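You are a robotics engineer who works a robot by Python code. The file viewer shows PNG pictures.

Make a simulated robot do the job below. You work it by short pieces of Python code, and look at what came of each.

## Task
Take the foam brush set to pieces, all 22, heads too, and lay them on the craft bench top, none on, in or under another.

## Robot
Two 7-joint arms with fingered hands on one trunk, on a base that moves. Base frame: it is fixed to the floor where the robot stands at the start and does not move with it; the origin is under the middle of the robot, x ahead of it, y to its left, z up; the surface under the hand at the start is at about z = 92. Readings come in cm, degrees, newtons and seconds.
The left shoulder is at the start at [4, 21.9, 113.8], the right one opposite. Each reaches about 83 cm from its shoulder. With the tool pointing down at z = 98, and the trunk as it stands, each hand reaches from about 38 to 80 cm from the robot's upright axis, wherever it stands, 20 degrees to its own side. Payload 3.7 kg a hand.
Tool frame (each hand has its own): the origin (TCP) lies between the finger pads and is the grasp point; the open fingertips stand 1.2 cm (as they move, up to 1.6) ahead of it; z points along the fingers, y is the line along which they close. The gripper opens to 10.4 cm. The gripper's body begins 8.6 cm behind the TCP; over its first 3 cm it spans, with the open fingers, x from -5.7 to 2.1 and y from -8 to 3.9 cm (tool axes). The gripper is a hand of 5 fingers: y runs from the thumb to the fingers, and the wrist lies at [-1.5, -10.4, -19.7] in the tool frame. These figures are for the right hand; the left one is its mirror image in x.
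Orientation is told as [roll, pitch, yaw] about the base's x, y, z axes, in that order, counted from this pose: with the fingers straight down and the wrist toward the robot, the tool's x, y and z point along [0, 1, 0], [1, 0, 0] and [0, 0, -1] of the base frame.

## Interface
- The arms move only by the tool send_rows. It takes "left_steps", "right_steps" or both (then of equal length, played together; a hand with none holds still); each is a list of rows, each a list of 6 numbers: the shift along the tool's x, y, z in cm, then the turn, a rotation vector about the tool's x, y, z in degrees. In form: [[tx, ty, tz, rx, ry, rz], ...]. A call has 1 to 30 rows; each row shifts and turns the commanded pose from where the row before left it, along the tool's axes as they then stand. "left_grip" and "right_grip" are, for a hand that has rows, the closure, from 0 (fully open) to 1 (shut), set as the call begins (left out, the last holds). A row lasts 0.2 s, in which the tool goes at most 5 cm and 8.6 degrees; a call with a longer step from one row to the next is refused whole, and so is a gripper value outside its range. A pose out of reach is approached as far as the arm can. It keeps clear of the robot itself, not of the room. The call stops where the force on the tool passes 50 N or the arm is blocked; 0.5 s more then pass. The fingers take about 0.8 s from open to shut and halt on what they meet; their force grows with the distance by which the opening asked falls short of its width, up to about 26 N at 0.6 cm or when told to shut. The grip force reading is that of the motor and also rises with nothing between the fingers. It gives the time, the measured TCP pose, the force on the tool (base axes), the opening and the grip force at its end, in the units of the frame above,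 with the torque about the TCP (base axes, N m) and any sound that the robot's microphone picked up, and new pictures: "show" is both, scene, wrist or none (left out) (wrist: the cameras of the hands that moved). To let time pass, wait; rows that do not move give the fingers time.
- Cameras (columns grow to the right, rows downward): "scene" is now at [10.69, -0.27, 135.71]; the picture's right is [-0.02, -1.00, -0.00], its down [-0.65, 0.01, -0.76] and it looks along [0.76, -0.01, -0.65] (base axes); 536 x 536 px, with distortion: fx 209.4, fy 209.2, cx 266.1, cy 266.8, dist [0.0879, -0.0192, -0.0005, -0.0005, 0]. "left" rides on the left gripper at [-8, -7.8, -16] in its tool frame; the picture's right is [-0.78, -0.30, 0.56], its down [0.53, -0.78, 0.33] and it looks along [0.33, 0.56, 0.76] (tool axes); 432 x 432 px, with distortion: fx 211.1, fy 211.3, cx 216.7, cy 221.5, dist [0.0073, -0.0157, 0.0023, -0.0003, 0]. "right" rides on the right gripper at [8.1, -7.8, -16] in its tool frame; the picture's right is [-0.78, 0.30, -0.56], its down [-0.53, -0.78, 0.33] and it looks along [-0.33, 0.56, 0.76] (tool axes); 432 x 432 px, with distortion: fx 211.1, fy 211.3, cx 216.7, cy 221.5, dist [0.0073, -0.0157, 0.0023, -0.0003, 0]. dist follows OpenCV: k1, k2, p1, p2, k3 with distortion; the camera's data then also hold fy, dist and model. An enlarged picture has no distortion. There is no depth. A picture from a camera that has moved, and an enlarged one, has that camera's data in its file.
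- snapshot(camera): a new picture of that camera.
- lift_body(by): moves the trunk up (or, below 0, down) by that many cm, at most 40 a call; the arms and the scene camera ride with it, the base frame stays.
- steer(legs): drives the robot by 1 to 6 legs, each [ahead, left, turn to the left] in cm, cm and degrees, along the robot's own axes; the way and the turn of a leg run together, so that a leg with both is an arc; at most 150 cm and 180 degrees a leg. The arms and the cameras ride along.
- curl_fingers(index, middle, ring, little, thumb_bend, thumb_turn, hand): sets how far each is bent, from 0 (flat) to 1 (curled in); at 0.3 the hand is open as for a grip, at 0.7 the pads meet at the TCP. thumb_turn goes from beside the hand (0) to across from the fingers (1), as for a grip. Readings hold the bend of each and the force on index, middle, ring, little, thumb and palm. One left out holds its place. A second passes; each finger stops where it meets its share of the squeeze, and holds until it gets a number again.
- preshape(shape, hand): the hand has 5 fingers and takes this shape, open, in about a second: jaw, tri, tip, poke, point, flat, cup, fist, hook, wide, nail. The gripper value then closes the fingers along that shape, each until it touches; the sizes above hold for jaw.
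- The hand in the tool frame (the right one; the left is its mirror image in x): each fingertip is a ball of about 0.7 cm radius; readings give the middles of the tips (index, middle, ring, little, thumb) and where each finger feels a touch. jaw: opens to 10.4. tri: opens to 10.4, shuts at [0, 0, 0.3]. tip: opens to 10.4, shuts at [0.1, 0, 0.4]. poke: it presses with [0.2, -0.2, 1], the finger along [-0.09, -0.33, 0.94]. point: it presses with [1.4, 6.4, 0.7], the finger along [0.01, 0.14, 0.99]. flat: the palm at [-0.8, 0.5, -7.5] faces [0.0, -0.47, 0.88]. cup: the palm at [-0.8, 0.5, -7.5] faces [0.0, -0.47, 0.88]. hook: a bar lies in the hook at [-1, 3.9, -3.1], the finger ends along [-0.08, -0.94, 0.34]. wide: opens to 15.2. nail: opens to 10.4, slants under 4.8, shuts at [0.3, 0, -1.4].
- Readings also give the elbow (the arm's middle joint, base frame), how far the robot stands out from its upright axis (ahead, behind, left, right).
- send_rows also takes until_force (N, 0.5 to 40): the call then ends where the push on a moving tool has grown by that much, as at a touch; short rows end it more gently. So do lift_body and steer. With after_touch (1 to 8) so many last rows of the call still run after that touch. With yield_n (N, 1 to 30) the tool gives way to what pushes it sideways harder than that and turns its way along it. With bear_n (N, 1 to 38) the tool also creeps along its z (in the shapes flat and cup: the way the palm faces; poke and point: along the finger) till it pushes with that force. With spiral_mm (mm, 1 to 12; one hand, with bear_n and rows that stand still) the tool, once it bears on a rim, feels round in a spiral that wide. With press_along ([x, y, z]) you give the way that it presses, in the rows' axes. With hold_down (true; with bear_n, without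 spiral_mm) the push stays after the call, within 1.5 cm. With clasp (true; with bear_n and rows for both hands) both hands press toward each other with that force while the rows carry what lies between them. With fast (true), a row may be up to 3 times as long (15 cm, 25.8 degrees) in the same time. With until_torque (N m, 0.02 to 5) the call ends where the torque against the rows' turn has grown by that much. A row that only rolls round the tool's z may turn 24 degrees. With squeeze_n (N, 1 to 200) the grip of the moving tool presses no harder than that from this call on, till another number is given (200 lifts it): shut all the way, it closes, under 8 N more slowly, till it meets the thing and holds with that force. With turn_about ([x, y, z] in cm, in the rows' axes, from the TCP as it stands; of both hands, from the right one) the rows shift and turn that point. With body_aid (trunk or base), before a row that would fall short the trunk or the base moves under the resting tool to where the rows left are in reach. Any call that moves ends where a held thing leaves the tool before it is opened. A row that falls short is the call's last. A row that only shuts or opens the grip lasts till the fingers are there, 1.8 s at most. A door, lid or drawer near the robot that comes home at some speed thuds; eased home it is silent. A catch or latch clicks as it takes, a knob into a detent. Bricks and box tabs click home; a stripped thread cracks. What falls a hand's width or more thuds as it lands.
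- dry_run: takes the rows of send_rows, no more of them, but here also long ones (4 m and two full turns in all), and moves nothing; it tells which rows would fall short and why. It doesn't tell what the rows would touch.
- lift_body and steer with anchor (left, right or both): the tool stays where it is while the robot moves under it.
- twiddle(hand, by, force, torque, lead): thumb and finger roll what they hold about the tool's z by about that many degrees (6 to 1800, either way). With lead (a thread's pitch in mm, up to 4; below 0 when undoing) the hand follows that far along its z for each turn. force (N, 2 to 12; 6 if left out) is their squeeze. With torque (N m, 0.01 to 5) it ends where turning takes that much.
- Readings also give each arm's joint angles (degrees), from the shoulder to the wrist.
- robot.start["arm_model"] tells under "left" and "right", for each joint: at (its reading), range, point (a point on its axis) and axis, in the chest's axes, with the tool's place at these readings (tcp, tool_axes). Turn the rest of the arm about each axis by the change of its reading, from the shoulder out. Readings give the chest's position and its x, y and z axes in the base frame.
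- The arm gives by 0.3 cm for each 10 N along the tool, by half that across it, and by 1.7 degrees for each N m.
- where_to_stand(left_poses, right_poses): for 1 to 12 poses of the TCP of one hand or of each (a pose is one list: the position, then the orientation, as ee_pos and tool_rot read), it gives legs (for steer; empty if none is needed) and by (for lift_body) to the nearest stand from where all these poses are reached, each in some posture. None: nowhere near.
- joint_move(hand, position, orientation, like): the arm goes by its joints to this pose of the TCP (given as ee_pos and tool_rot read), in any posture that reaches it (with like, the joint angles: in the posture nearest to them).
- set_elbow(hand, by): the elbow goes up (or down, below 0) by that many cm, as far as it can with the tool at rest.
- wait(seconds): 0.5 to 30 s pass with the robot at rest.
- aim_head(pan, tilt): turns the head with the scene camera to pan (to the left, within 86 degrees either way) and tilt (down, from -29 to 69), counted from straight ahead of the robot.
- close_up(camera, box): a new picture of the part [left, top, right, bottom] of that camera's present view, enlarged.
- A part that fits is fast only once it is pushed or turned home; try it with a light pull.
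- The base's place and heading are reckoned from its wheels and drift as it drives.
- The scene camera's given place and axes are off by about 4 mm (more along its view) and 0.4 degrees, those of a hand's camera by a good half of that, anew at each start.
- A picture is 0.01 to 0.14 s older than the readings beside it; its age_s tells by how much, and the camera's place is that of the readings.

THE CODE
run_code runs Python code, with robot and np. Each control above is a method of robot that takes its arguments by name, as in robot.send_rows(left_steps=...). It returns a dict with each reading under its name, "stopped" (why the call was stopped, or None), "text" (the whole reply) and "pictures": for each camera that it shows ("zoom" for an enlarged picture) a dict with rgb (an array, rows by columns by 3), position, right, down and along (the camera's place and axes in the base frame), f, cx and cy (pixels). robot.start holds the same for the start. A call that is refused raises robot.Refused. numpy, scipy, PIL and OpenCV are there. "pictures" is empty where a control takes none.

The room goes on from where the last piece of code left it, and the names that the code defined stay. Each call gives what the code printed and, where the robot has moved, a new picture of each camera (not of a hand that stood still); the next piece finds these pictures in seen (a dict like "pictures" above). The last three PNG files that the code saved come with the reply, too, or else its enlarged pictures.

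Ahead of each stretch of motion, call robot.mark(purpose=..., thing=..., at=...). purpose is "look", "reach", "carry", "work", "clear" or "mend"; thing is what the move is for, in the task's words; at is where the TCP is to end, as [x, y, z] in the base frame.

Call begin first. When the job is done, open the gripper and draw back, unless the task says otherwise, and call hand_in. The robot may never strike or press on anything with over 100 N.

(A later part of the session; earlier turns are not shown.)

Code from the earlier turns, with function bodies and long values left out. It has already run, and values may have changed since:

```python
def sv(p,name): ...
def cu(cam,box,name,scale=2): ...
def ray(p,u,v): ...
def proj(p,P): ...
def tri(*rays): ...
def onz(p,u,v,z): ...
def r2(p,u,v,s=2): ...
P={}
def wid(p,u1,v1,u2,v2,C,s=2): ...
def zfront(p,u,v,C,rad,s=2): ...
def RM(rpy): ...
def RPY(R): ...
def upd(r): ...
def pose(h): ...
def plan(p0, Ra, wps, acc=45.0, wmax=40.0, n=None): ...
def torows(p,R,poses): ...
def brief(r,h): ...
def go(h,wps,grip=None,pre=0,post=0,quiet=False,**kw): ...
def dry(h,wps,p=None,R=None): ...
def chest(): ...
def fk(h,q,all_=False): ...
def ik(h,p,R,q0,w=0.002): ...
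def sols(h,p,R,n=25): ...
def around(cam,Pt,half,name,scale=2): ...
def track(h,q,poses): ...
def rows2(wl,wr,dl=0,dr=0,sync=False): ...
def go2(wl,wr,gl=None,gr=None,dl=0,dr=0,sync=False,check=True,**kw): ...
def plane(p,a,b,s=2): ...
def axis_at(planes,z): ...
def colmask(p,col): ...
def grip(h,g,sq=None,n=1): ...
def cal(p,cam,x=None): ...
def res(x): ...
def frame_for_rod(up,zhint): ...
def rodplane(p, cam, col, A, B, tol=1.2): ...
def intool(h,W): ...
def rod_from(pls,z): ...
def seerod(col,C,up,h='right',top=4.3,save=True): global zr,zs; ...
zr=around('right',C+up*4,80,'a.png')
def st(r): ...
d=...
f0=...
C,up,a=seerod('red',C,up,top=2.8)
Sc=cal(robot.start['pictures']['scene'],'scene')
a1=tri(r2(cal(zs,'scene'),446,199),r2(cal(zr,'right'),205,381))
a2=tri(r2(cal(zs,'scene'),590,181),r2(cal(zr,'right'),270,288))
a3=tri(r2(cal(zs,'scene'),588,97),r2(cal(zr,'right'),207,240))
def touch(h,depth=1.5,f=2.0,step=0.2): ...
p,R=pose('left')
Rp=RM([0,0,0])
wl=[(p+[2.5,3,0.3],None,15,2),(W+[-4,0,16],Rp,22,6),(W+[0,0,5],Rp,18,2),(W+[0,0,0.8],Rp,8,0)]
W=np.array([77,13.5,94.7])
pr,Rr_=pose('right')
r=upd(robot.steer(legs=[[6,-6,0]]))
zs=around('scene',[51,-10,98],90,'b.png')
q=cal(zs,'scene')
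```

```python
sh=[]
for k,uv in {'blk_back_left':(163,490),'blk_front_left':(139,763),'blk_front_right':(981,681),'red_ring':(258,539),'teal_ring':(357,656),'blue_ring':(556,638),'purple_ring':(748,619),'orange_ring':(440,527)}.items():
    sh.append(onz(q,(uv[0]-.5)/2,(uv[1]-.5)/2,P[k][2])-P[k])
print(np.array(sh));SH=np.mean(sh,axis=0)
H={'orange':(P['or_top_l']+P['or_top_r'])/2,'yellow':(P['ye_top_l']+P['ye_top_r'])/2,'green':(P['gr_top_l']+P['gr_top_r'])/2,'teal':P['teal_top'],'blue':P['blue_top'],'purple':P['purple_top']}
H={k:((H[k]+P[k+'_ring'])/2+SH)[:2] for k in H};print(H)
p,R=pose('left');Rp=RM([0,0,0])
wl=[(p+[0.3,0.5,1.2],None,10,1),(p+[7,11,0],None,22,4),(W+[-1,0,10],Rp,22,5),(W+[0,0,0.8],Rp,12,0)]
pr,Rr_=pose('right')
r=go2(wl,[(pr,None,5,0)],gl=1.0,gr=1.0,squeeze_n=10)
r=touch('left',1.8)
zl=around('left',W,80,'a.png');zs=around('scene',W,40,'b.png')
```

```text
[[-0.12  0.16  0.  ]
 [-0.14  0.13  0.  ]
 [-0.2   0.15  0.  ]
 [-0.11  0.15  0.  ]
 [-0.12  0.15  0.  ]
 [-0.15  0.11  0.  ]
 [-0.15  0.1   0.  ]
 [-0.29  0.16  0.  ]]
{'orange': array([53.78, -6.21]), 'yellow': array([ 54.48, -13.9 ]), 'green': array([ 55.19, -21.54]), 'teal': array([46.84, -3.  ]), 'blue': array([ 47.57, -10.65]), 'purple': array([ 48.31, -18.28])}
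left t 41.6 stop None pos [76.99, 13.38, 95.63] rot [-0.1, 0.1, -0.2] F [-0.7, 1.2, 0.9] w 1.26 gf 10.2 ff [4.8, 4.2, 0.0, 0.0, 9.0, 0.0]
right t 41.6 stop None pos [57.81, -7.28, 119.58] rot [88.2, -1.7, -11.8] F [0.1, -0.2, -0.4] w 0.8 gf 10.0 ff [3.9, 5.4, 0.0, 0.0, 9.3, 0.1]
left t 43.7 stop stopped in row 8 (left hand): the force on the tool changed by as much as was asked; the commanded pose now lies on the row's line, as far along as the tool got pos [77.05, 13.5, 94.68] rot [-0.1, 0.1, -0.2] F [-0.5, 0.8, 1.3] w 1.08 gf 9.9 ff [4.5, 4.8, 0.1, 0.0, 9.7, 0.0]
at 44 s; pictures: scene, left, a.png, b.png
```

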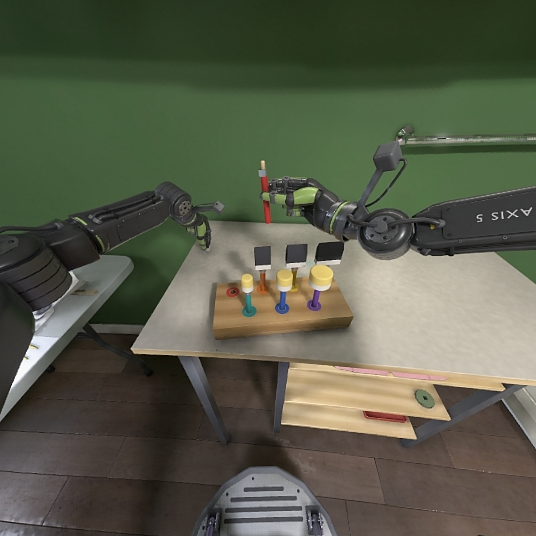

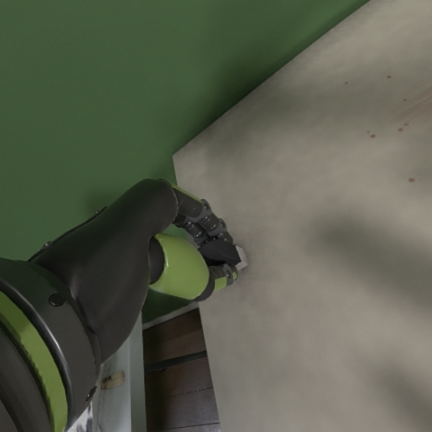

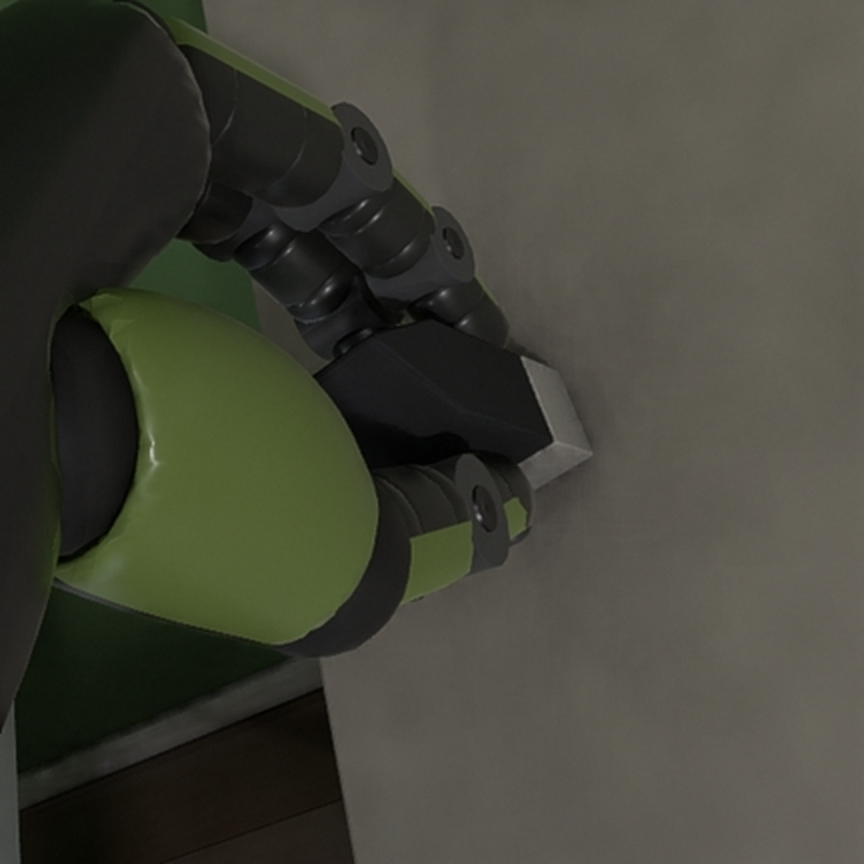

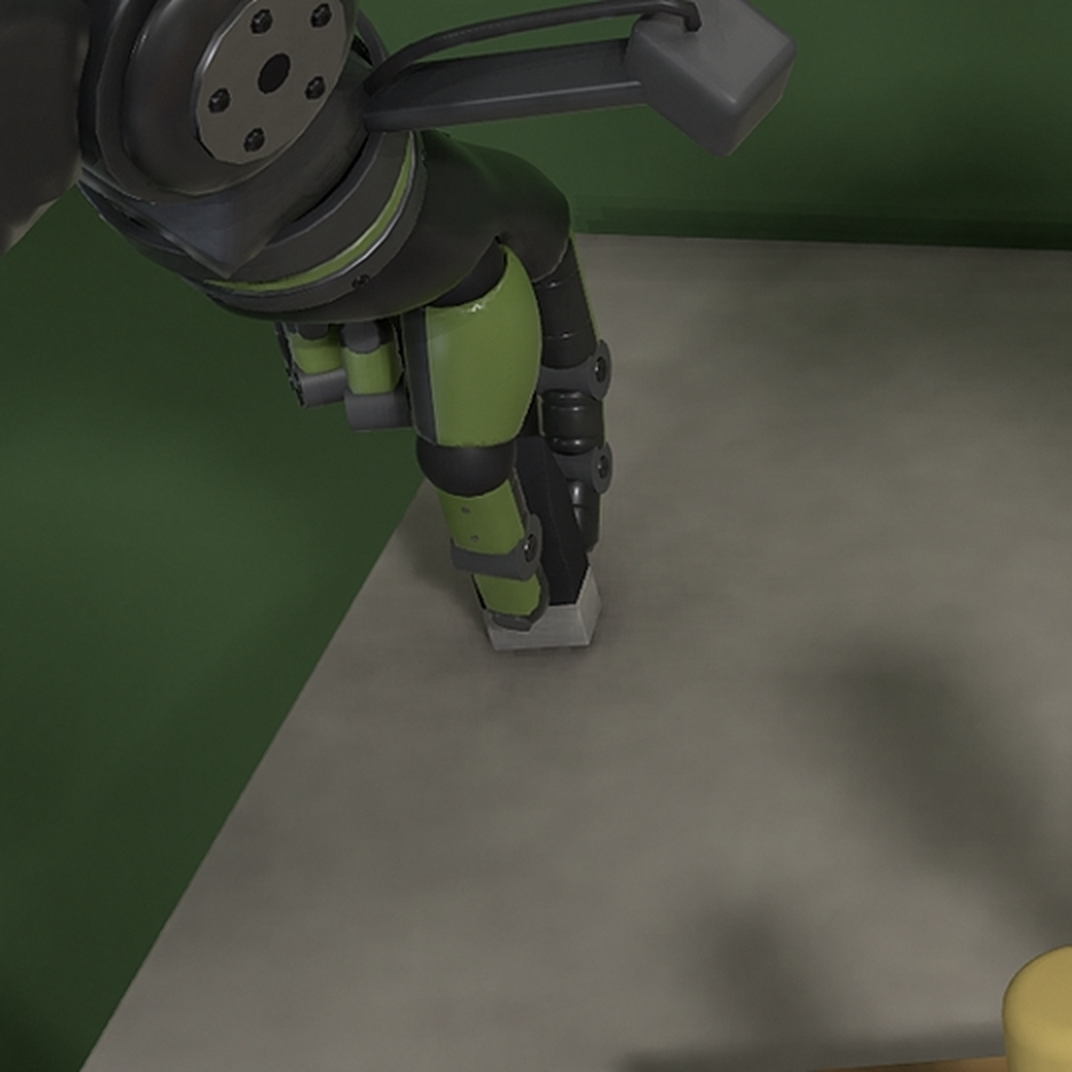

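```python
def rodtop(p,cam,col,C,up,s0=1.8,s1=6.5):
    q=cal(p,cam);m=colmask(p,col);n=q['position']-C;n-=(n@up)*up;n/=np.linalg.norm(n)
    best=None
    for s in np.arange(s0,s1,0.02):
        x,y=np.round(proj(q,C+up*s+0.8*n)).astype(int)
        if 1<=x<m.shape[1]-1 and 1<=y<m.shape[0]-1 and m[y-1:y+2,x-1:x+2].mean()>0.5:best=s
        elif best is not None and s-best>0.3:break
    return best
def ferrule(col):
    p,R=pose('right');C=p+0.3*R[:,2];up=R[:,0]
    C,up,a=seerod(col,C,up,top=2.8)
    C,up,a=seerod(col,C,up,top=2.8)
    s1=rodtop(zs,'scene',col,C,up);s2=rodtop(zr,'right',col,C,up);print('ferrule bottom at',s1,s2)
    return C+up*(s1+s2)/2,up
def frame_top(up,yaw):
    z=-up/np.linalg.norm(up);y=np.array([np.cos(np.radians(yaw)),np.sin(np.radians(yaw)),0]);y-=(y@z)*z;y/=np.linalg.norm(y)
    return np.array([np.cross(y,z),y,z]).T
Fb,up=ferrule('red');print(Fb,up)
Rf=frame_top(up,0);T=Fb+up*0.97+0.06*Rf[:,0]
robot.mark(purpose='clear',thing='head of the red brush',at=(W+[0,0,6]).tolist())
p,R=pose('left')
r=go('left',[(p+[0,0,6],None,12,0)],grip=0.66,pre=2) if False else None
wl=[(p+[0,0,8],None,14,3),(T+[6,10,6.5],Rf,24,7),(T+up*5,Rf,16,2),(T+up*2.6,Rf,8,0)]
dry('left',wl)
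r=grip('left',0.66)
robot.mark(purpose='reach',thing='ferrule of the red brush',at=T.tolist())
r=go('left',wl)
Fb,up=ferrule('red');print(Fb,up,intool('left',Fb))
zl=around('left',Fb,60,'c.png')
```

```text
scene 18 w 1.21 rms 0.009
right 18 w 1.21 rms 0.032
rod [ 57.96  -7.   119.56] [0.04 0.09 1.  ] in tool [0.   0.08 0.3 ] [1.   0.05 0.07]
scene 18 w 1.21 rms 0.01
right 19 w 1.21 rms 0.024
rod [ 57.96  -7.   119.56] [0.04 0.09 1.  ] in tool [0.   0.08 0.29] [1.   0.05 0.07]
ferrule bottom at 3.200000000000001 3.120000000000001
[ 58.08  -6.71 122.71] [0.04 0.09 1.  ]
15 1 every row is in reach
left fingertips at the last pose, as now bent (base frame): [[59.5, -7.4, 125.7], [59.3, -5.6, 125.5], [58.0, -3.4, 132.3], [57.9, -2.1, 132.7], [56.7, -6.5, 125.7]]
left t 45.2 stop None pos [77.06, 13.51, 94.63] rot [-0.1, 0.1, -0.2] F [1.0, 0.2, 0.6] w 3.52 gf 0.2 ff [0.0, 0.0, 0.0, 0.1, 0.1, 0.0]
left t 49.4 stop None pos [58.02, -6.33, 125.85] rot [-4.8, 2.1, 0.0] F [0.8, 0.2, -0.5] w 3.51 gf 0.0 ff [0.0, 0.0, 0.0, 0.0, 0.0, 0.0]
scene 18 w 1.21 rms 0.011
right 20 w 1.21 rms 0.031
rod [ 57.92  -7.12 119.57] [0.02 0.06 1.  ] in tool [0.   0.09 0.15] [1.   0.03 0.03]
scene 18 w 1.2 rms 0.008
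right 20 w 1.21 rms 0.027
rod [ 57.91  -7.12 119.57] [0.02 0.06 1.  ] in tool [0.   0.08 0.15] [1.   0.04 0.03]
ferrule bottom at 3.2200000000000015 3.000000000000001
[ 57.97  -6.92 122.67] [0.02 0.06 1.  ] [-0.33  0.07  3.21]
at 49 s; pictures: scene, left, b.png, a.png, c.png
```

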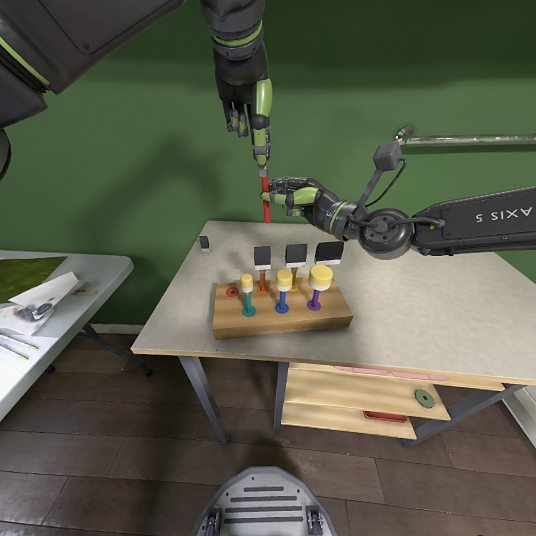

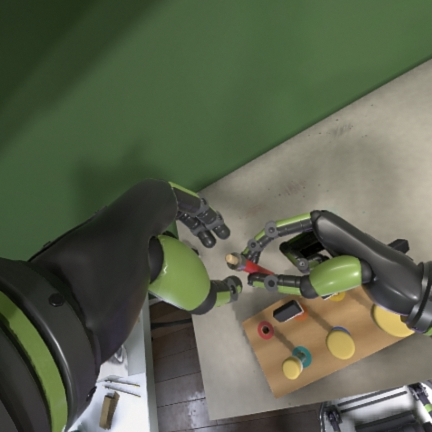

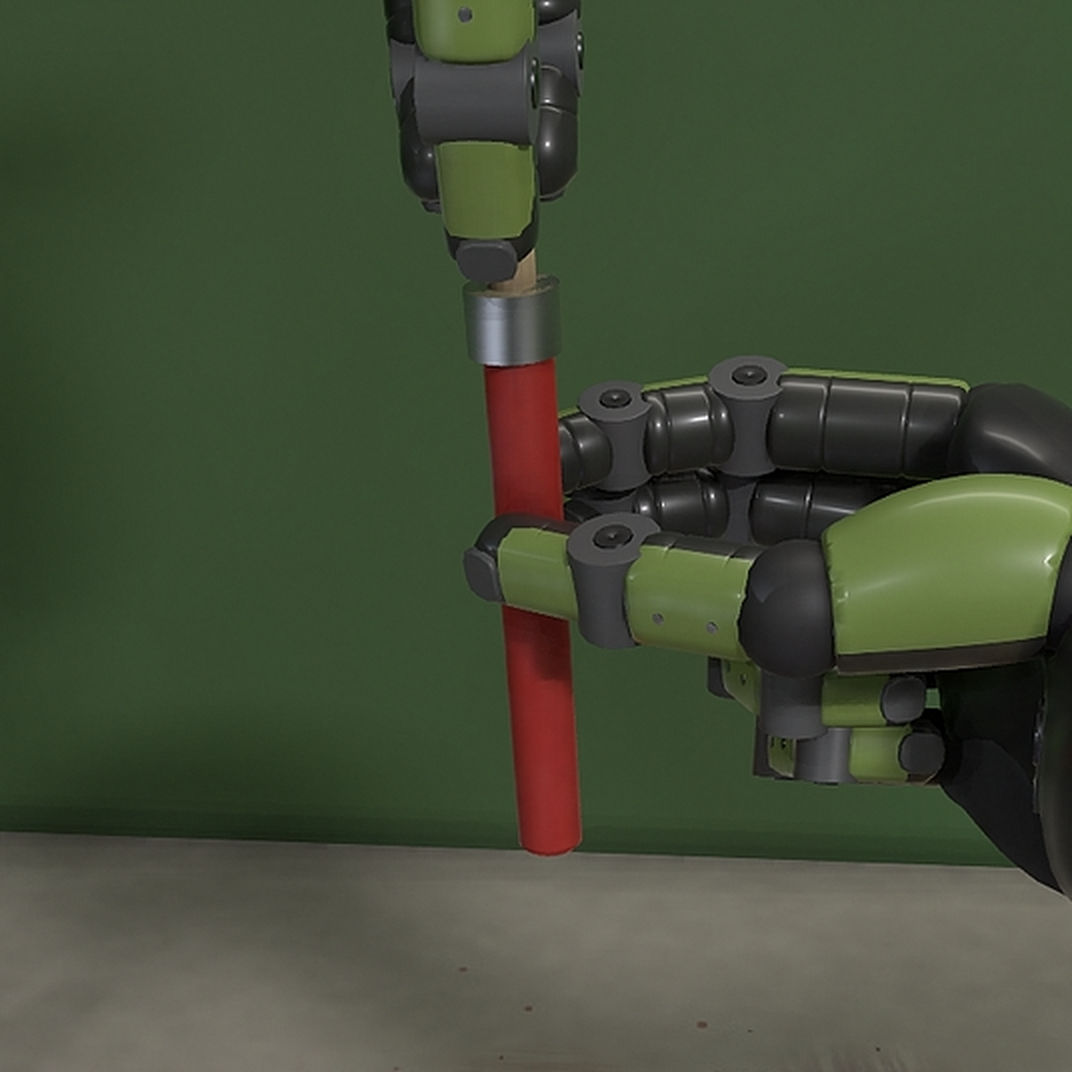

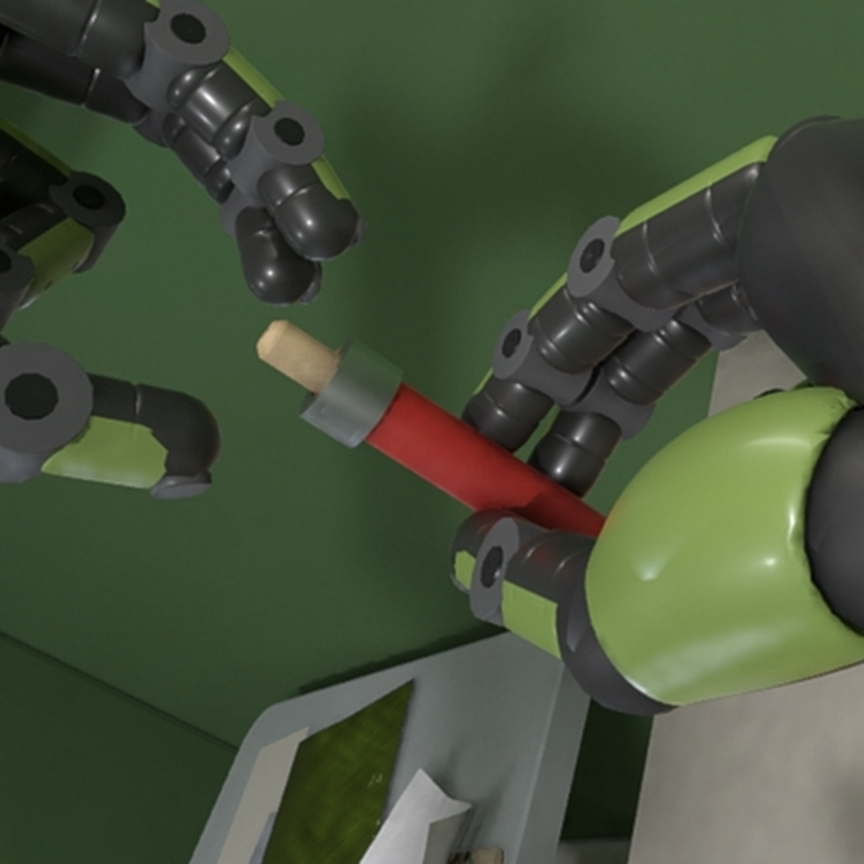

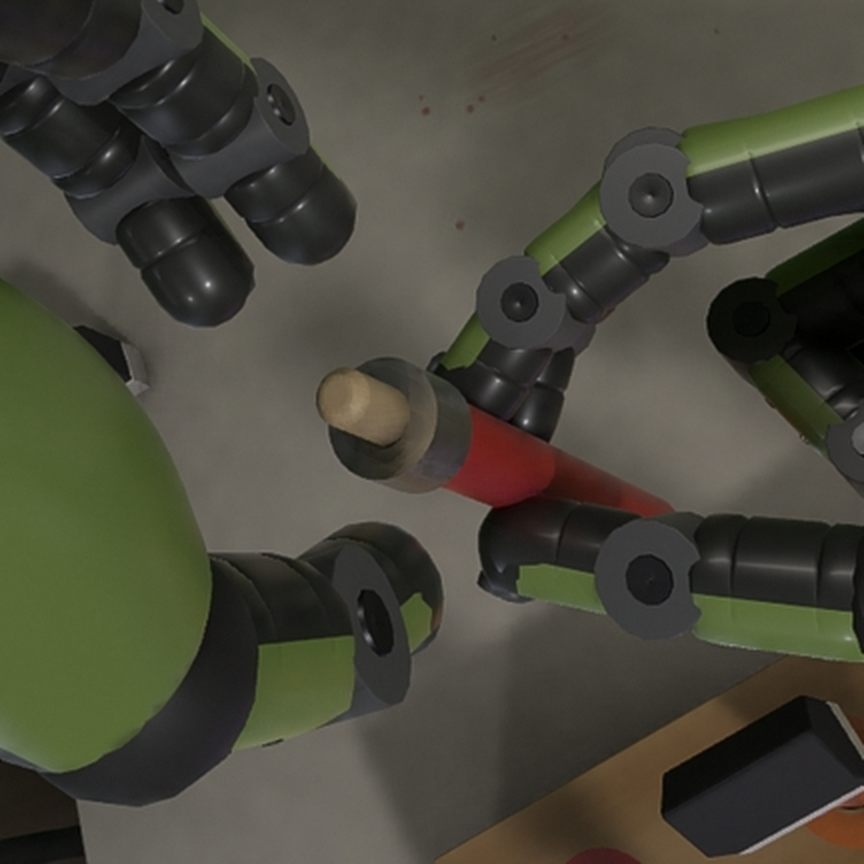

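```python
Ft,e=tri(r2(cal(zs,'scene'),511,286),r2(cal(zr,'right'),327,379),r2(cal(zl,'left'),383,420));print(Ft,e,Fb+up,intool('left',Ft))
Rf=frame_top(up,0);T=(Ft+Fb+up)/2-0.03*up+0.05*Rf[:,0]
r=go('left',[(T,Rf,5,0)])
r=grip('left',1.0,4);print(r['left_fingertips'],r.get('left_touch'),r.get('right_touch'))
zs=around('scene',Fb,45,'b.png');zr=around('right',Fb,70,'a.png');zl=around('left',Fb,60,'c.png')
```

```text
[ 58.17  -6.66 123.74] [0.16191136924182928, 0.15989050171298166, 0.1396088158474129] [ 57.99  -6.86 123.67] [-0.16  0.22  2.12]
left t 50.3 stop None pos [58.2, -6.82, 123.72] rot [-3.9, 1.4, 0.1] F [0.1, 0.3, -0.7] w 3.51 gf 0.0 ff [0.0, 0.1, 0.0, 0.0, 0.1, 0.0]
left t 51.8 stop None pos [58.18, -6.8, 123.76] rot [-3.9, 1.4, 0.1] F [-0.9, 0.0, -0.9] w 0.92 gf 3.5 ff [1.9, 1.8, 0.0, 0.1, 3.4, 0.1]
[[-0.9, 0.9, 0.38], [0.9, 1.03, 0.46], [2.5, -0.73, -5.65], [3.65, -0.83, -6.25], [-0.03, -1.46, 0.26]] [[-0.46, 0.67, 0.39], [0.54, 0.67, 0.37], None, None, [-0.13, -0.93, 0.33]] [[0.84, 0.74, 0.33], [-0.78, 0.58, 0.24], None, None, [-0.06, -0.58, 0.32]]
at 52 s; pictures: scene, left, b.png, a.png, c.png
```

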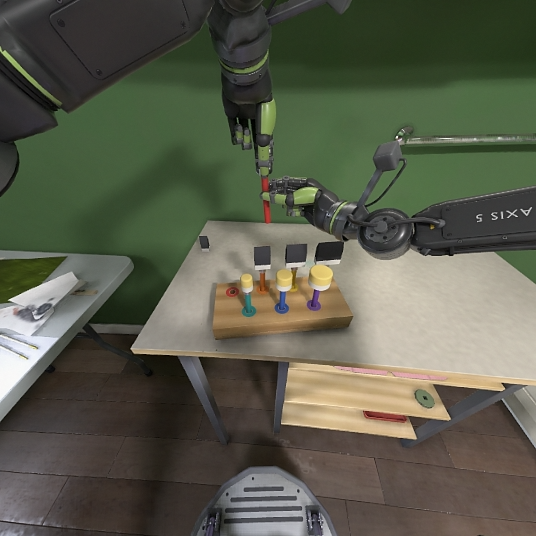

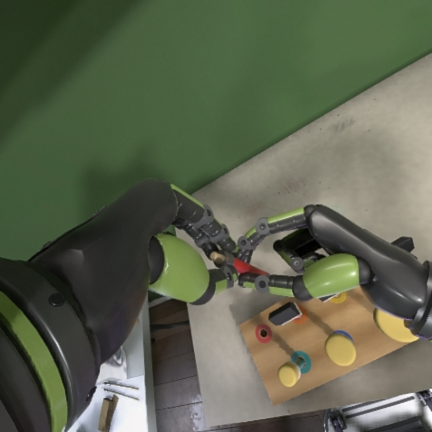

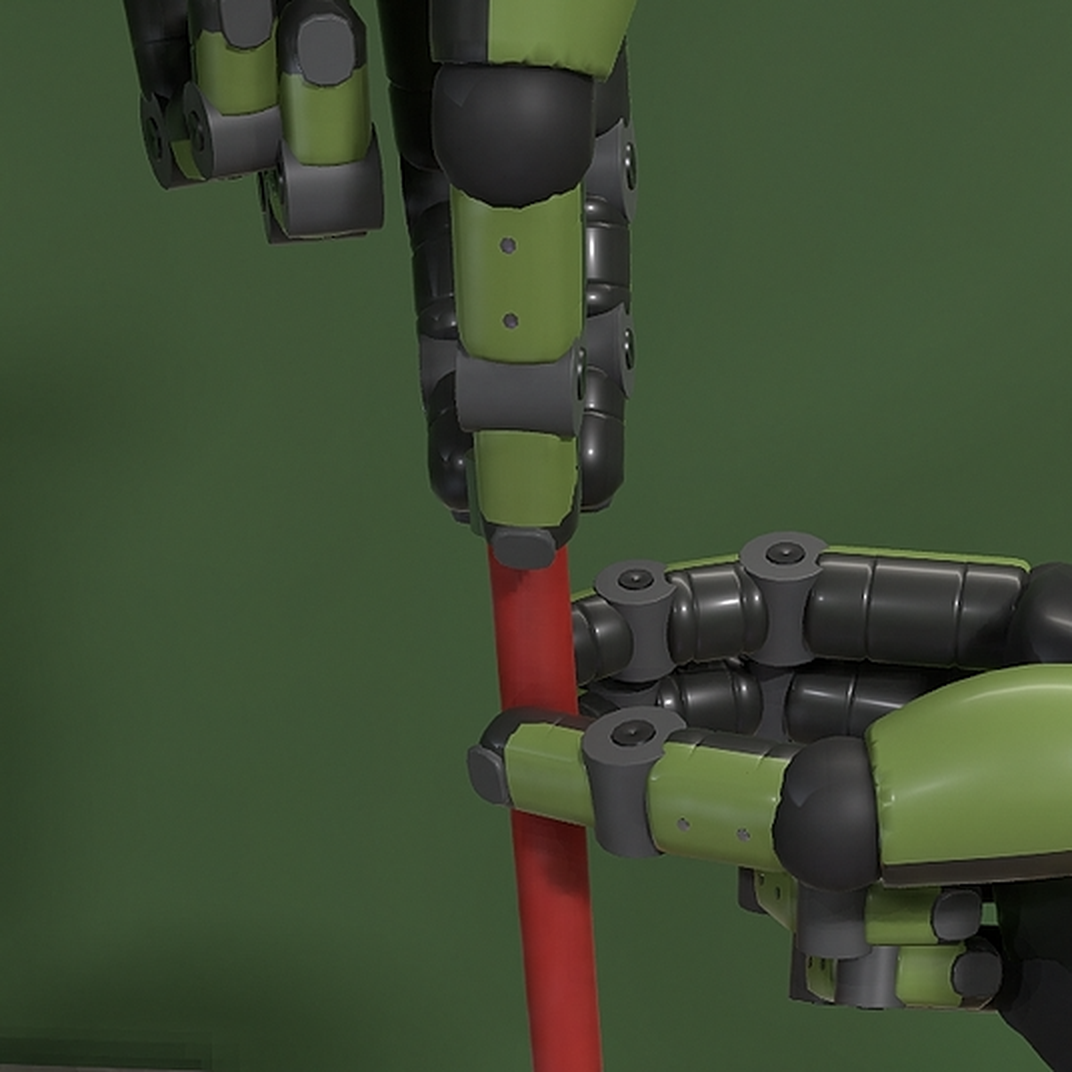

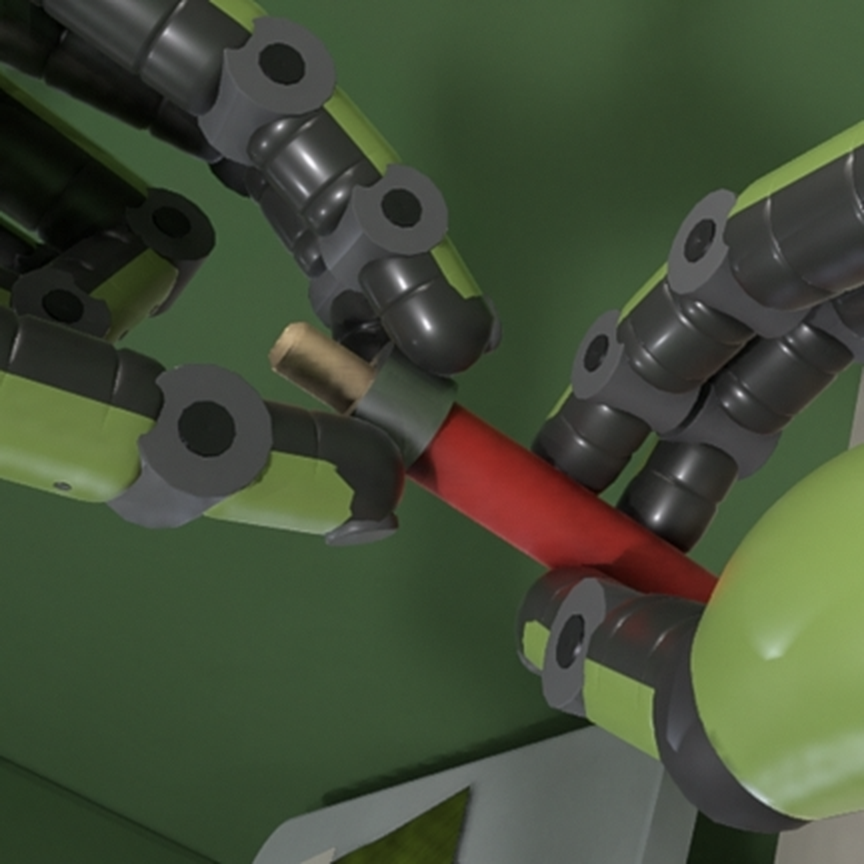

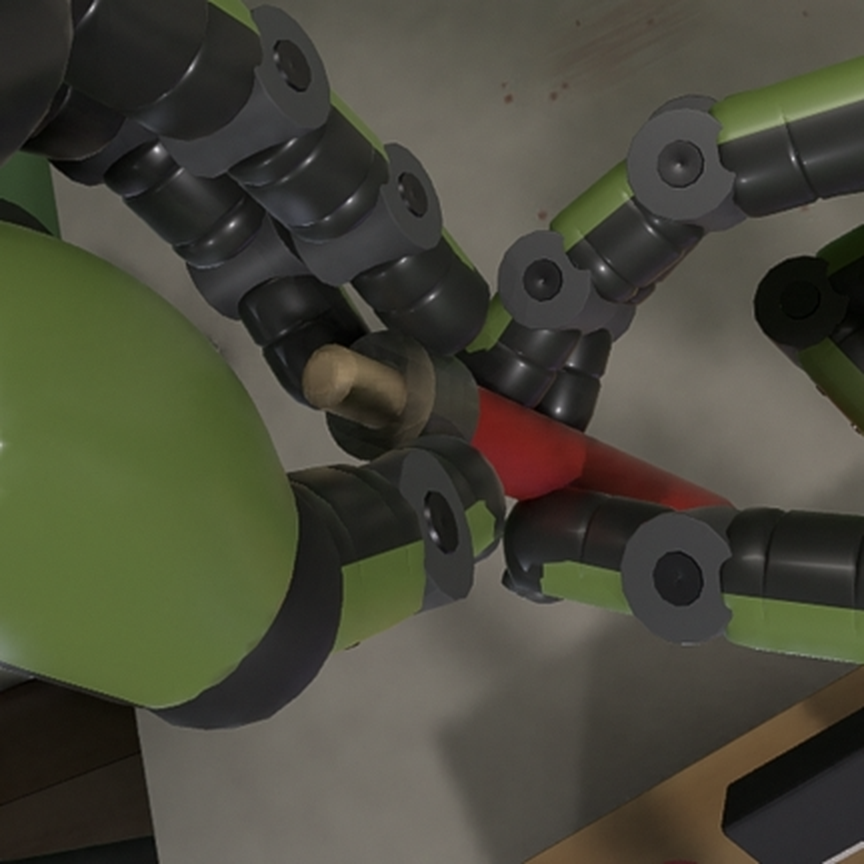

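```python
p,R=pose('left')
robot.mark(purpose='work',thing='ferrule of the red brush',at=(p+up*3.2).tolist())
r=go('left',[(p+up*3.2,None,4,0)]);print(r.get('left_touch'),r.get('right_touch'))
zs=around('scene',Fb+up*2,45,'b.png');zr=around('right',Fb+up*2,80,'a.png')
def handle_path(W,yaw):
    p,R=pose('right');Rp=RM([0,0,yaw])
    return [(np.array([p[0]+1,-24,p[2]+1.0]),RM([55,0,-15]),24,6),(np.array([W[0],W[1],111]),RM([8,0,yaw]),24,6),(np.array([W[0],W[1],98]),Rp,18,2),(np.array([W[0],W[1],93.8]),Rp,10,0)]
for W_,yaw in(([74,-42],-25),([70,-42],-25),([70,-42],-40),([66,-42],-25),([46,-42],-25),([60,-56],-40),([50,-56],-40)):
    print(W_,yaw);dry('right',handle_path(W_,yaw))
for W_ in([51,10.5],[46,15.5]):
    dry('left',[(np.array([W_[0]+1,W_[1],120]),RM([0,0,0]),24,6),(np.array([W_[0],W_[1],93.1]),RM([0,0,0]),18,0)])
```

```text
left t 53.3 stop None pos [58.32, -6.61, 126.97] rot [-3.9, 1.4, 0.1] F [0.2, -0.1, -0.6] w 0.98 gf 2.8 ff [1.8, 1.8, 0.0, 0.0, 2.7, 0.0]
[[-0.35, 0.57, 0.41], [0.65, 0.56, 0.44], None, None, [-0.13, -0.87, 0.33]] [[0.9, 0.75, 0.26], [-0.82, 0.55, 0.29], None, None, [0.03, -0.5, 0.28]]
[74, -42] -25
18 1 right hand would fall short: row 17 (row 17: joint 1, 2 at its end (1 is at the shoulder); short by 2.1 cm and 0.0 degrees; another posture of the arm reaches the last pose; with body_aid the robot looks for a place from which the rows are in reach)
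right fingertips at the last pose, as now bent (base frame): [[75.4, -41.6, 93.6], [74.6, -43.1, 93.6], [72.5, -44.0, 100.4], [71.9, -45.1, 101.0], [72.9, -41.4, 93.6]]
[70, -42] -25
18 1 every row is in reach
right fingertips at the last pose, as now bent (base frame): [[71.4, -41.7, 93.6], [70.6, -43.2, 93.6], [68.5, -44.1, 100.4], [67.9, -45.1, 101.0], [68.9, -41.5, 93.6]]
[70, -42] -40
18 1 every row is in reach
right fingertips at the last pose, as now bent (base frame): [[71.5, -42.0, 93.6], [70.3, -43.3, 93.6], [68.1, -43.6, 100.4], [67.2, -44.5, 101.0], [69.1, -41.2, 93.6]]
[66, -42] -25
18 1 every row is in reach
right fingertips at the last pose, as now bent (base frame): [[67.5, -41.6, 93.6], [66.6, -43.1, 93.6], [64.6, -44.0, 100.4], [64.0, -45.1, 101.0], [64.9, -41.4, 93.6]]
[46, -42] -25
18 1 every row is in reach
right fingertips at the last pose, as now bent (base frame): [[47.4, -41.6, 93.5], [46.6, -43.1, 93.5], [44.5, -44.0, 100.3], [43.9, -45.1, 100.9], [44.9, -41.4, 93.5]]
[60, -56] -40
19 1 every row is in reach
right fingertips at the last pose, as now bent (base frame): [[61.5, -56.0, 93.6], [60.3, -57.3, 93.6], [58.1, -57.6, 100.4], [57.2, -58.5, 101.0], [59.1, -55.2, 93.6]]
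[50, -56] -40
19 1 every row is in reach
right fingertips at the last pose, as now bent (base frame): [[51.5, -56.0, 93.6], [50.3, -57.3, 93.6], [48.0, -57.6, 100.4], [47.2, -58.5, 101.0], [49.1, -55.2, 93.6]]
14 1 every row is in reach
left fingertips at the last pose, as now bent (base frame): [[51.9, 9.6, 92.8], [52.1, 11.4, 92.8], [50.4, 13.0, 99.3], [50.3, 14.2, 99.8], [49.5, 10.5, 92.9]]
15 1 every row is in reach
left fingertips at the last pose, as now bent (base frame): [[47.0, 14.6, 92.8], [47.2, 16.4, 92.8], [45.5, 18.0, 99.3], [45.4, 19.2, 99.8], [44.6, 15.6, 92.9]]
at 53 s; pictures: scene, left, b.png, a.png
```

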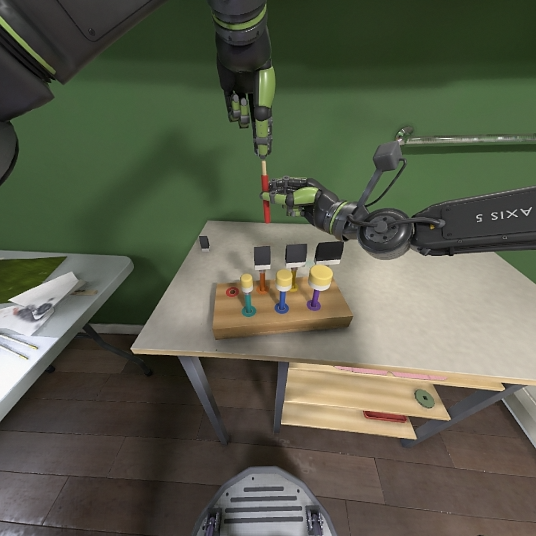

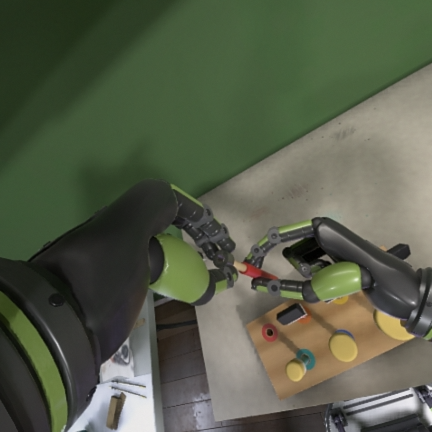

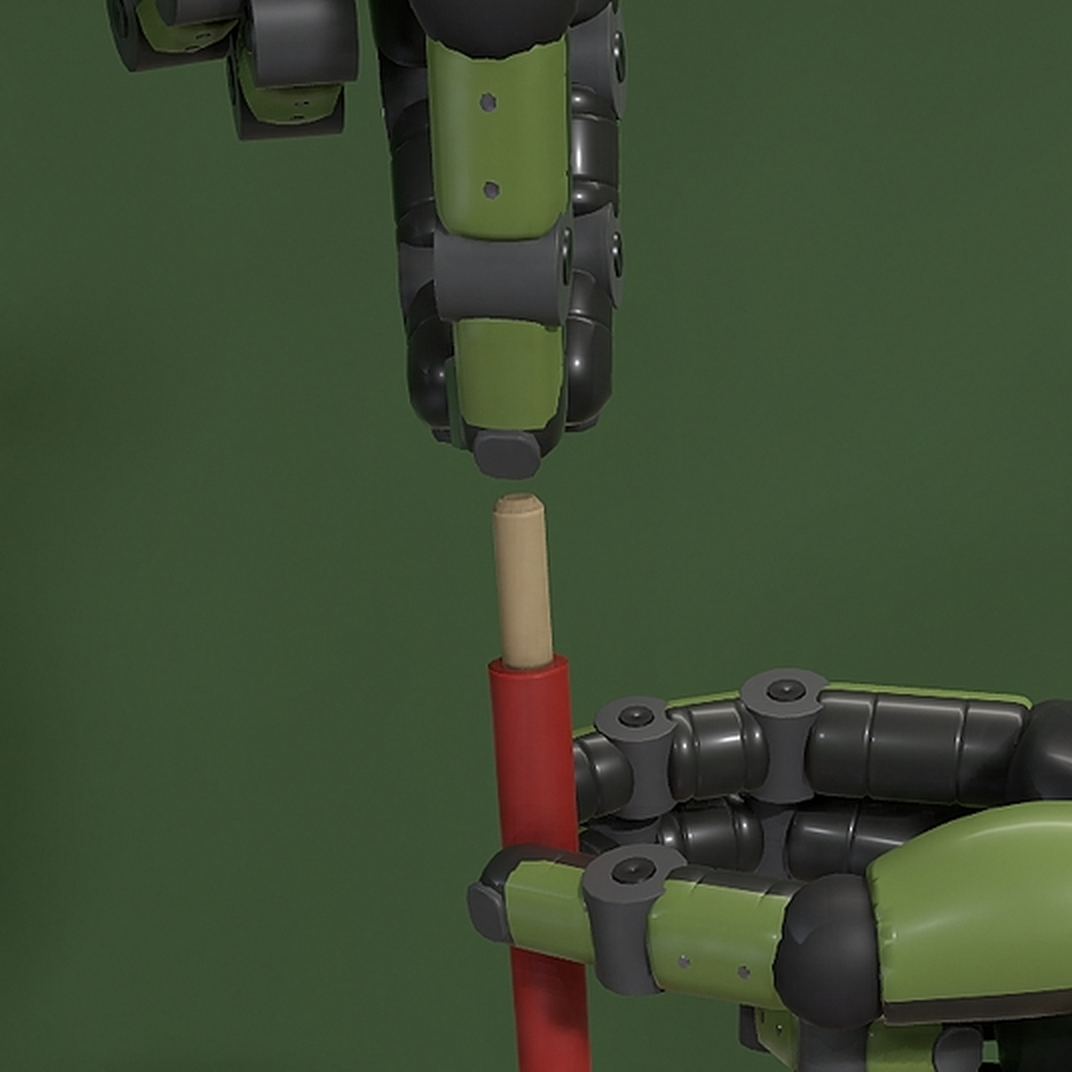

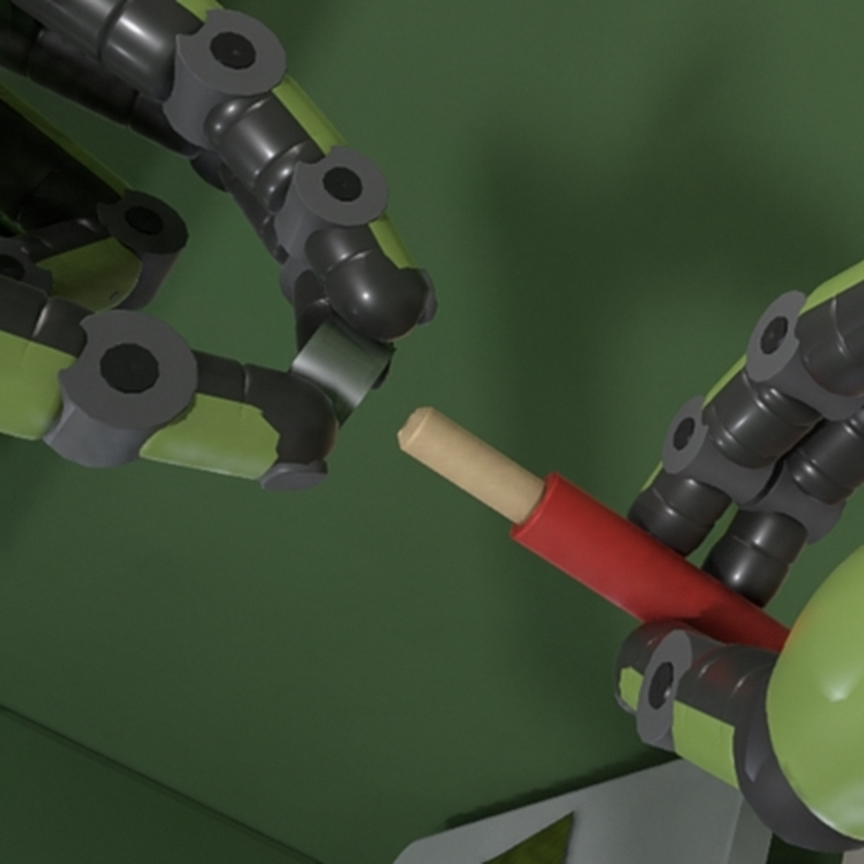

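```python
WF=np.array([51,10.5,93.1]);WH=np.array([69,-41,93.1])
robot.mark(purpose='carry',thing='ferrule and handle of the red brush',at=WH.tolist())
p,R=pose('left');Rp=RM([0,0,0])
wl=[(p+[-0.5,3,0.5],None,15,2),(np.array([WF[0]+1,WF[1],119]),Rp,24,7),(np.array([WF[0],WF[1],98]),Rp,20,2),(WF+[0,0,0.6],Rp,10,0)]
r=go2(wl,handle_path(WH,-25),dr=1)
r=touch('right',1.6);print(r.get('right_touch'),r['right_joint angles'])
r=touch('left',1.4);print(r.get('left_touch'))
zr=around('right',WH,100,'a.png');zl=around('left',WF,50,'c.png');zs=around('scene',WH,45,'b.png')
```

```text
left t 58.4 stop None pos [51.16, 10.37, 93.82] rot [0.2, -0.1, -0.2] F [0.1, -0.2, 0.5] w 0.84 gf 3.2 ff [1.8, 2.2, 0.1, 0.1, 2.8, 0.1]
right t 58.4 stop None pos [68.98, -41.02, 93.77] rot [-0.1, -0.1, -25.0] F [0.4, -0.4, -0.2] w 0.88 gf 10.3 ff [3.6, 5.8, 0.0, 0.0, 9.6, 0.0]
right t 59.9 stop stopped in row 5 (right hand): the force on the tool changed by as much as was asked; the commanded pose now lies on the row's line, as far along as the tool got pos [69.03, -41.01, 93.16] rot [-0.1, 0.0, -25.0] F [0.4, 0.4, 1.5] w 0.95 gf 9.6 ff [3.9, 5.9, 0.1, 0.0, 10.9, 0.1]
[[0.93, 0.77, 0.37], [-0.8, 0.46, 0.29], None, None, [-0.04, -0.73, 0.37]] [-59.9, 143.2, 34.3, 78.5, -95.8, 42.7, -108.6]
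left t 61.4 stop stopped in row 5 (left hand): the force on the tool changed by as much as was asked; the commanded pose now lies on the row's line, as far along as the tool got pos [51.06, 10.46, 93.16] rot [0.2, -0.1, -0.2] F [0.2, 0.4, -0.6] w 1.02 gf 3.3 ff [1.7, 2.5, 0.0, 0.0, 3.1, 0.0]
[[-0.41, 0.65, 0.4], [0.63, 0.62, 0.36], None, None, [-0.03, -0.82, 0.25]]
at 61 s; pictures: scene, right, left, a.png, c.png, b.png
```

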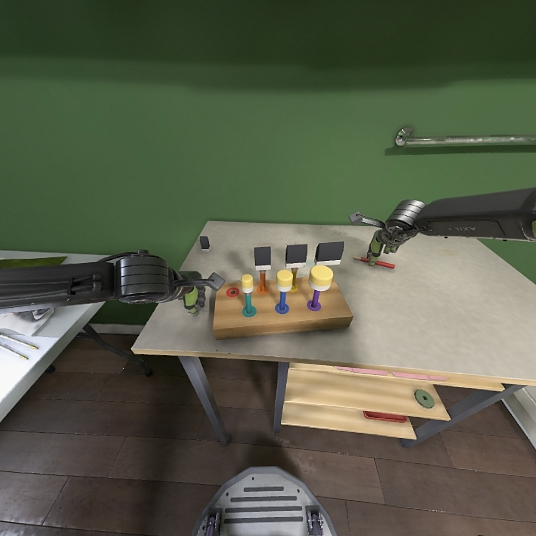

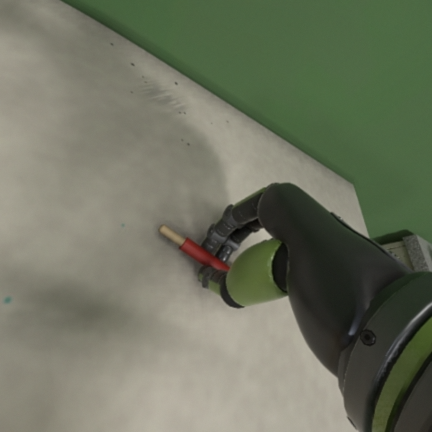

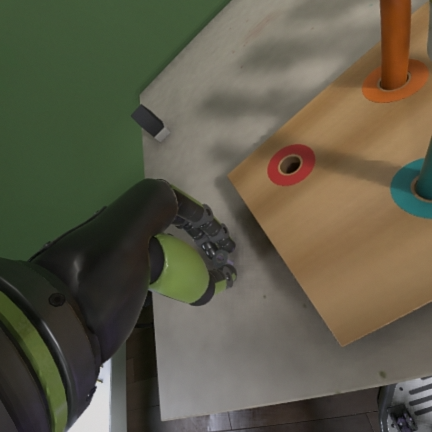

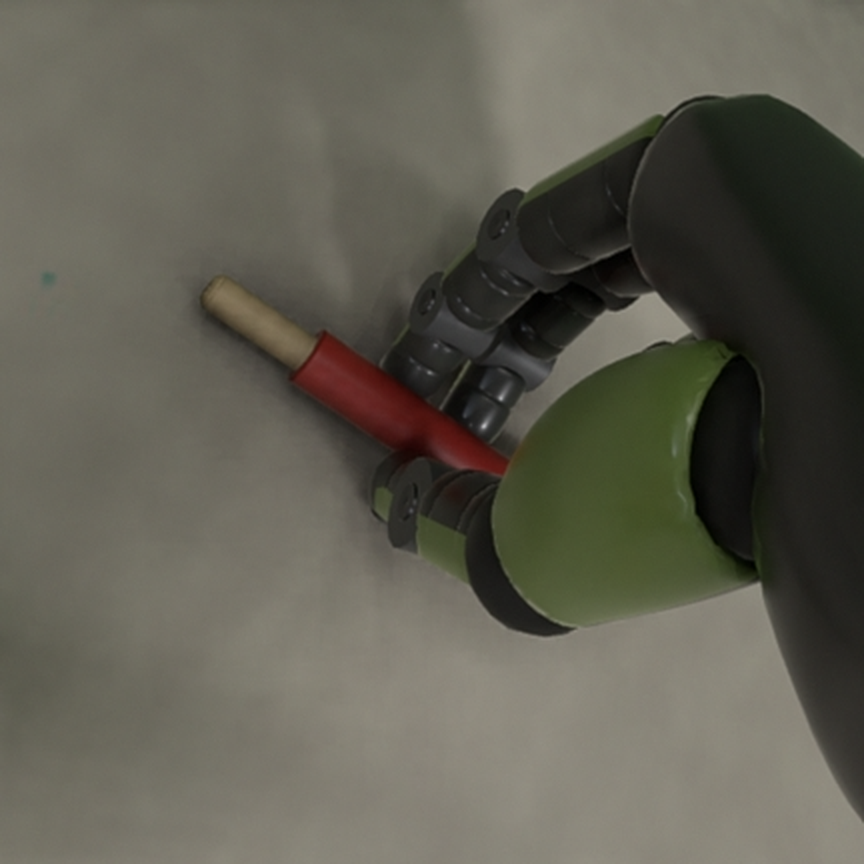

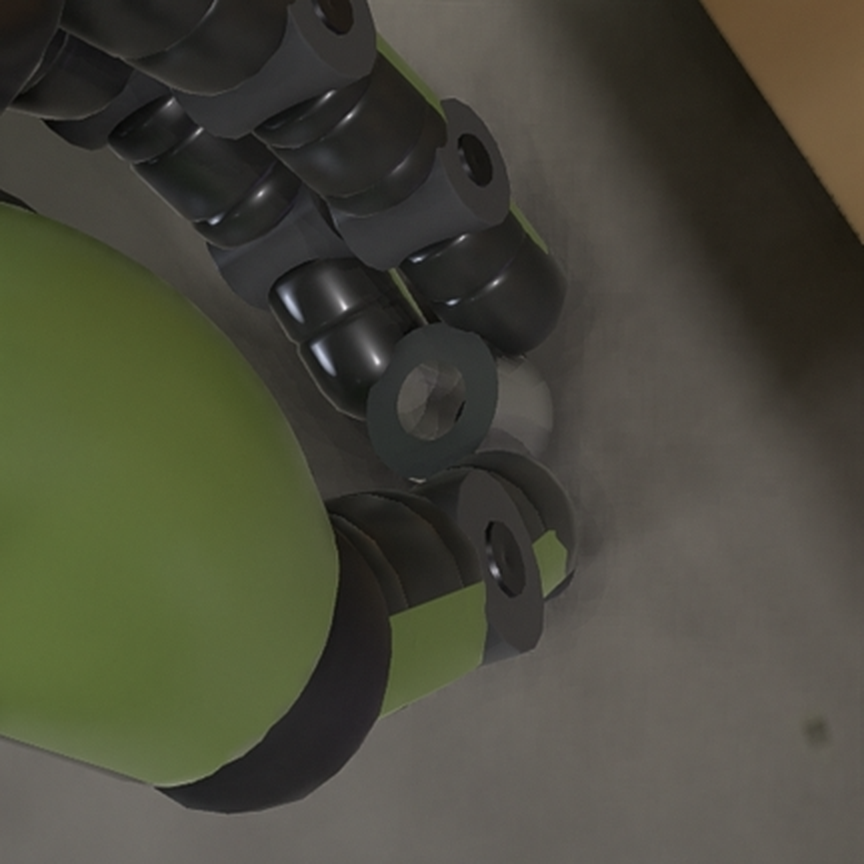

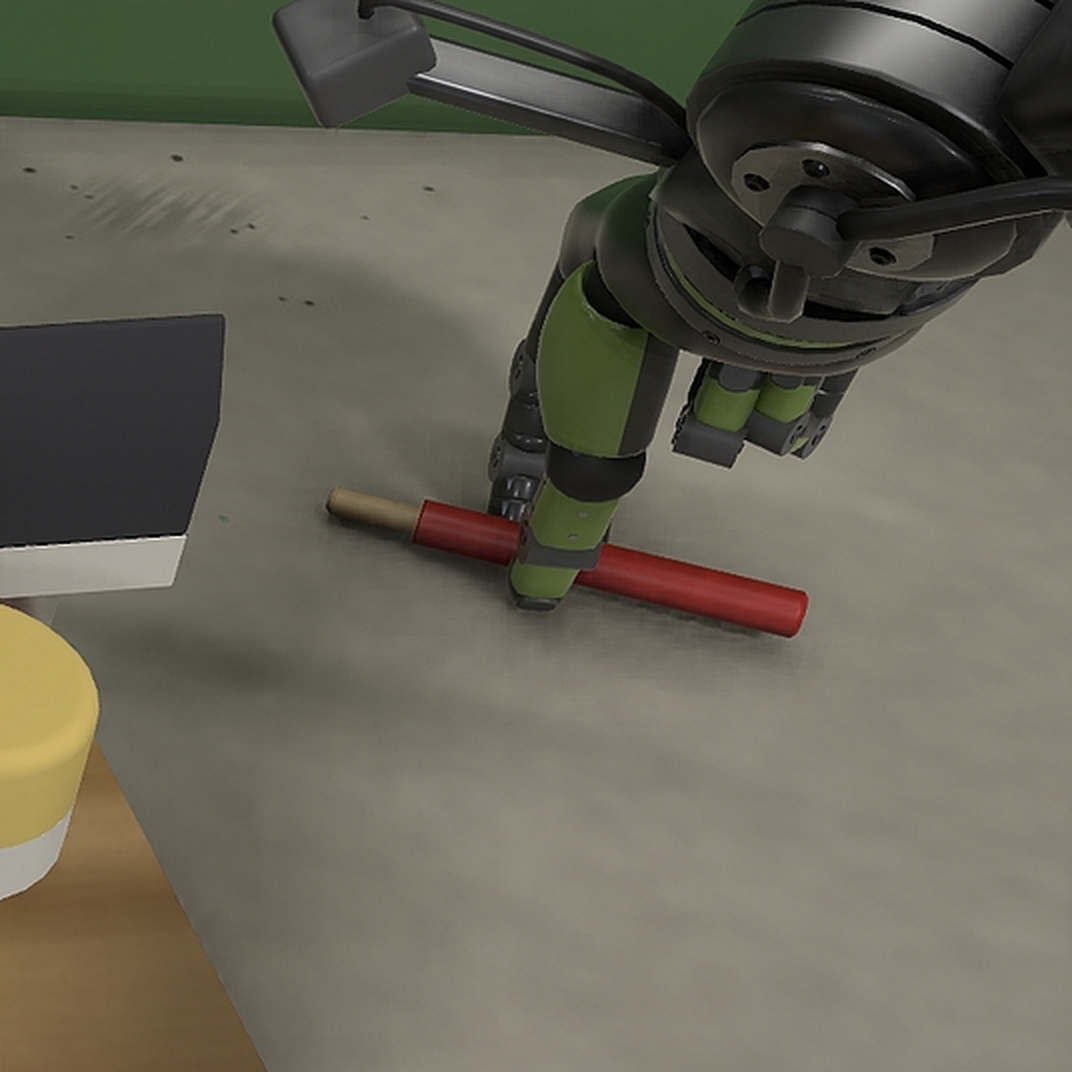

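```python
robot.mark(purpose='clear',thing='ferrule and handle of the red brush',at=(WH+[0,0,8]).tolist())
r=upd(robot.send_rows(left_steps=[[0.]*6]*2,right_steps=[[0.]*6]*2,left_grip=0.62,right_grip=0.74));brief(r,'left');brief(r,'right')
zr=around('right',WH,100,'a.png');zl=around('left',WF,50,'c.png');zs=around('scene',WH,45,'b.png')
```

```text
left t 63.1 stop None pos [51.07, 10.45, 93.17] rot [0.2, -0.1, -0.2] F [0.2, -0.7, 0.1] w 3.91 gf 0.0 ff [0.0, 0.0, 0.0, 0.1, 0.1, 0.0]
right t 63.1 stop None pos [68.91, -40.91, 93.09] rot [-0.1, 0.0, -25.0] F [0.5, 0.2, 0.8] w 2.72 gf 0.0 ff [0.2, 0.0, 0.1, 0.0, 1.1, 0.0]
at 63 s; pictures: scene, right, left, a.png, c.png, b.png
```

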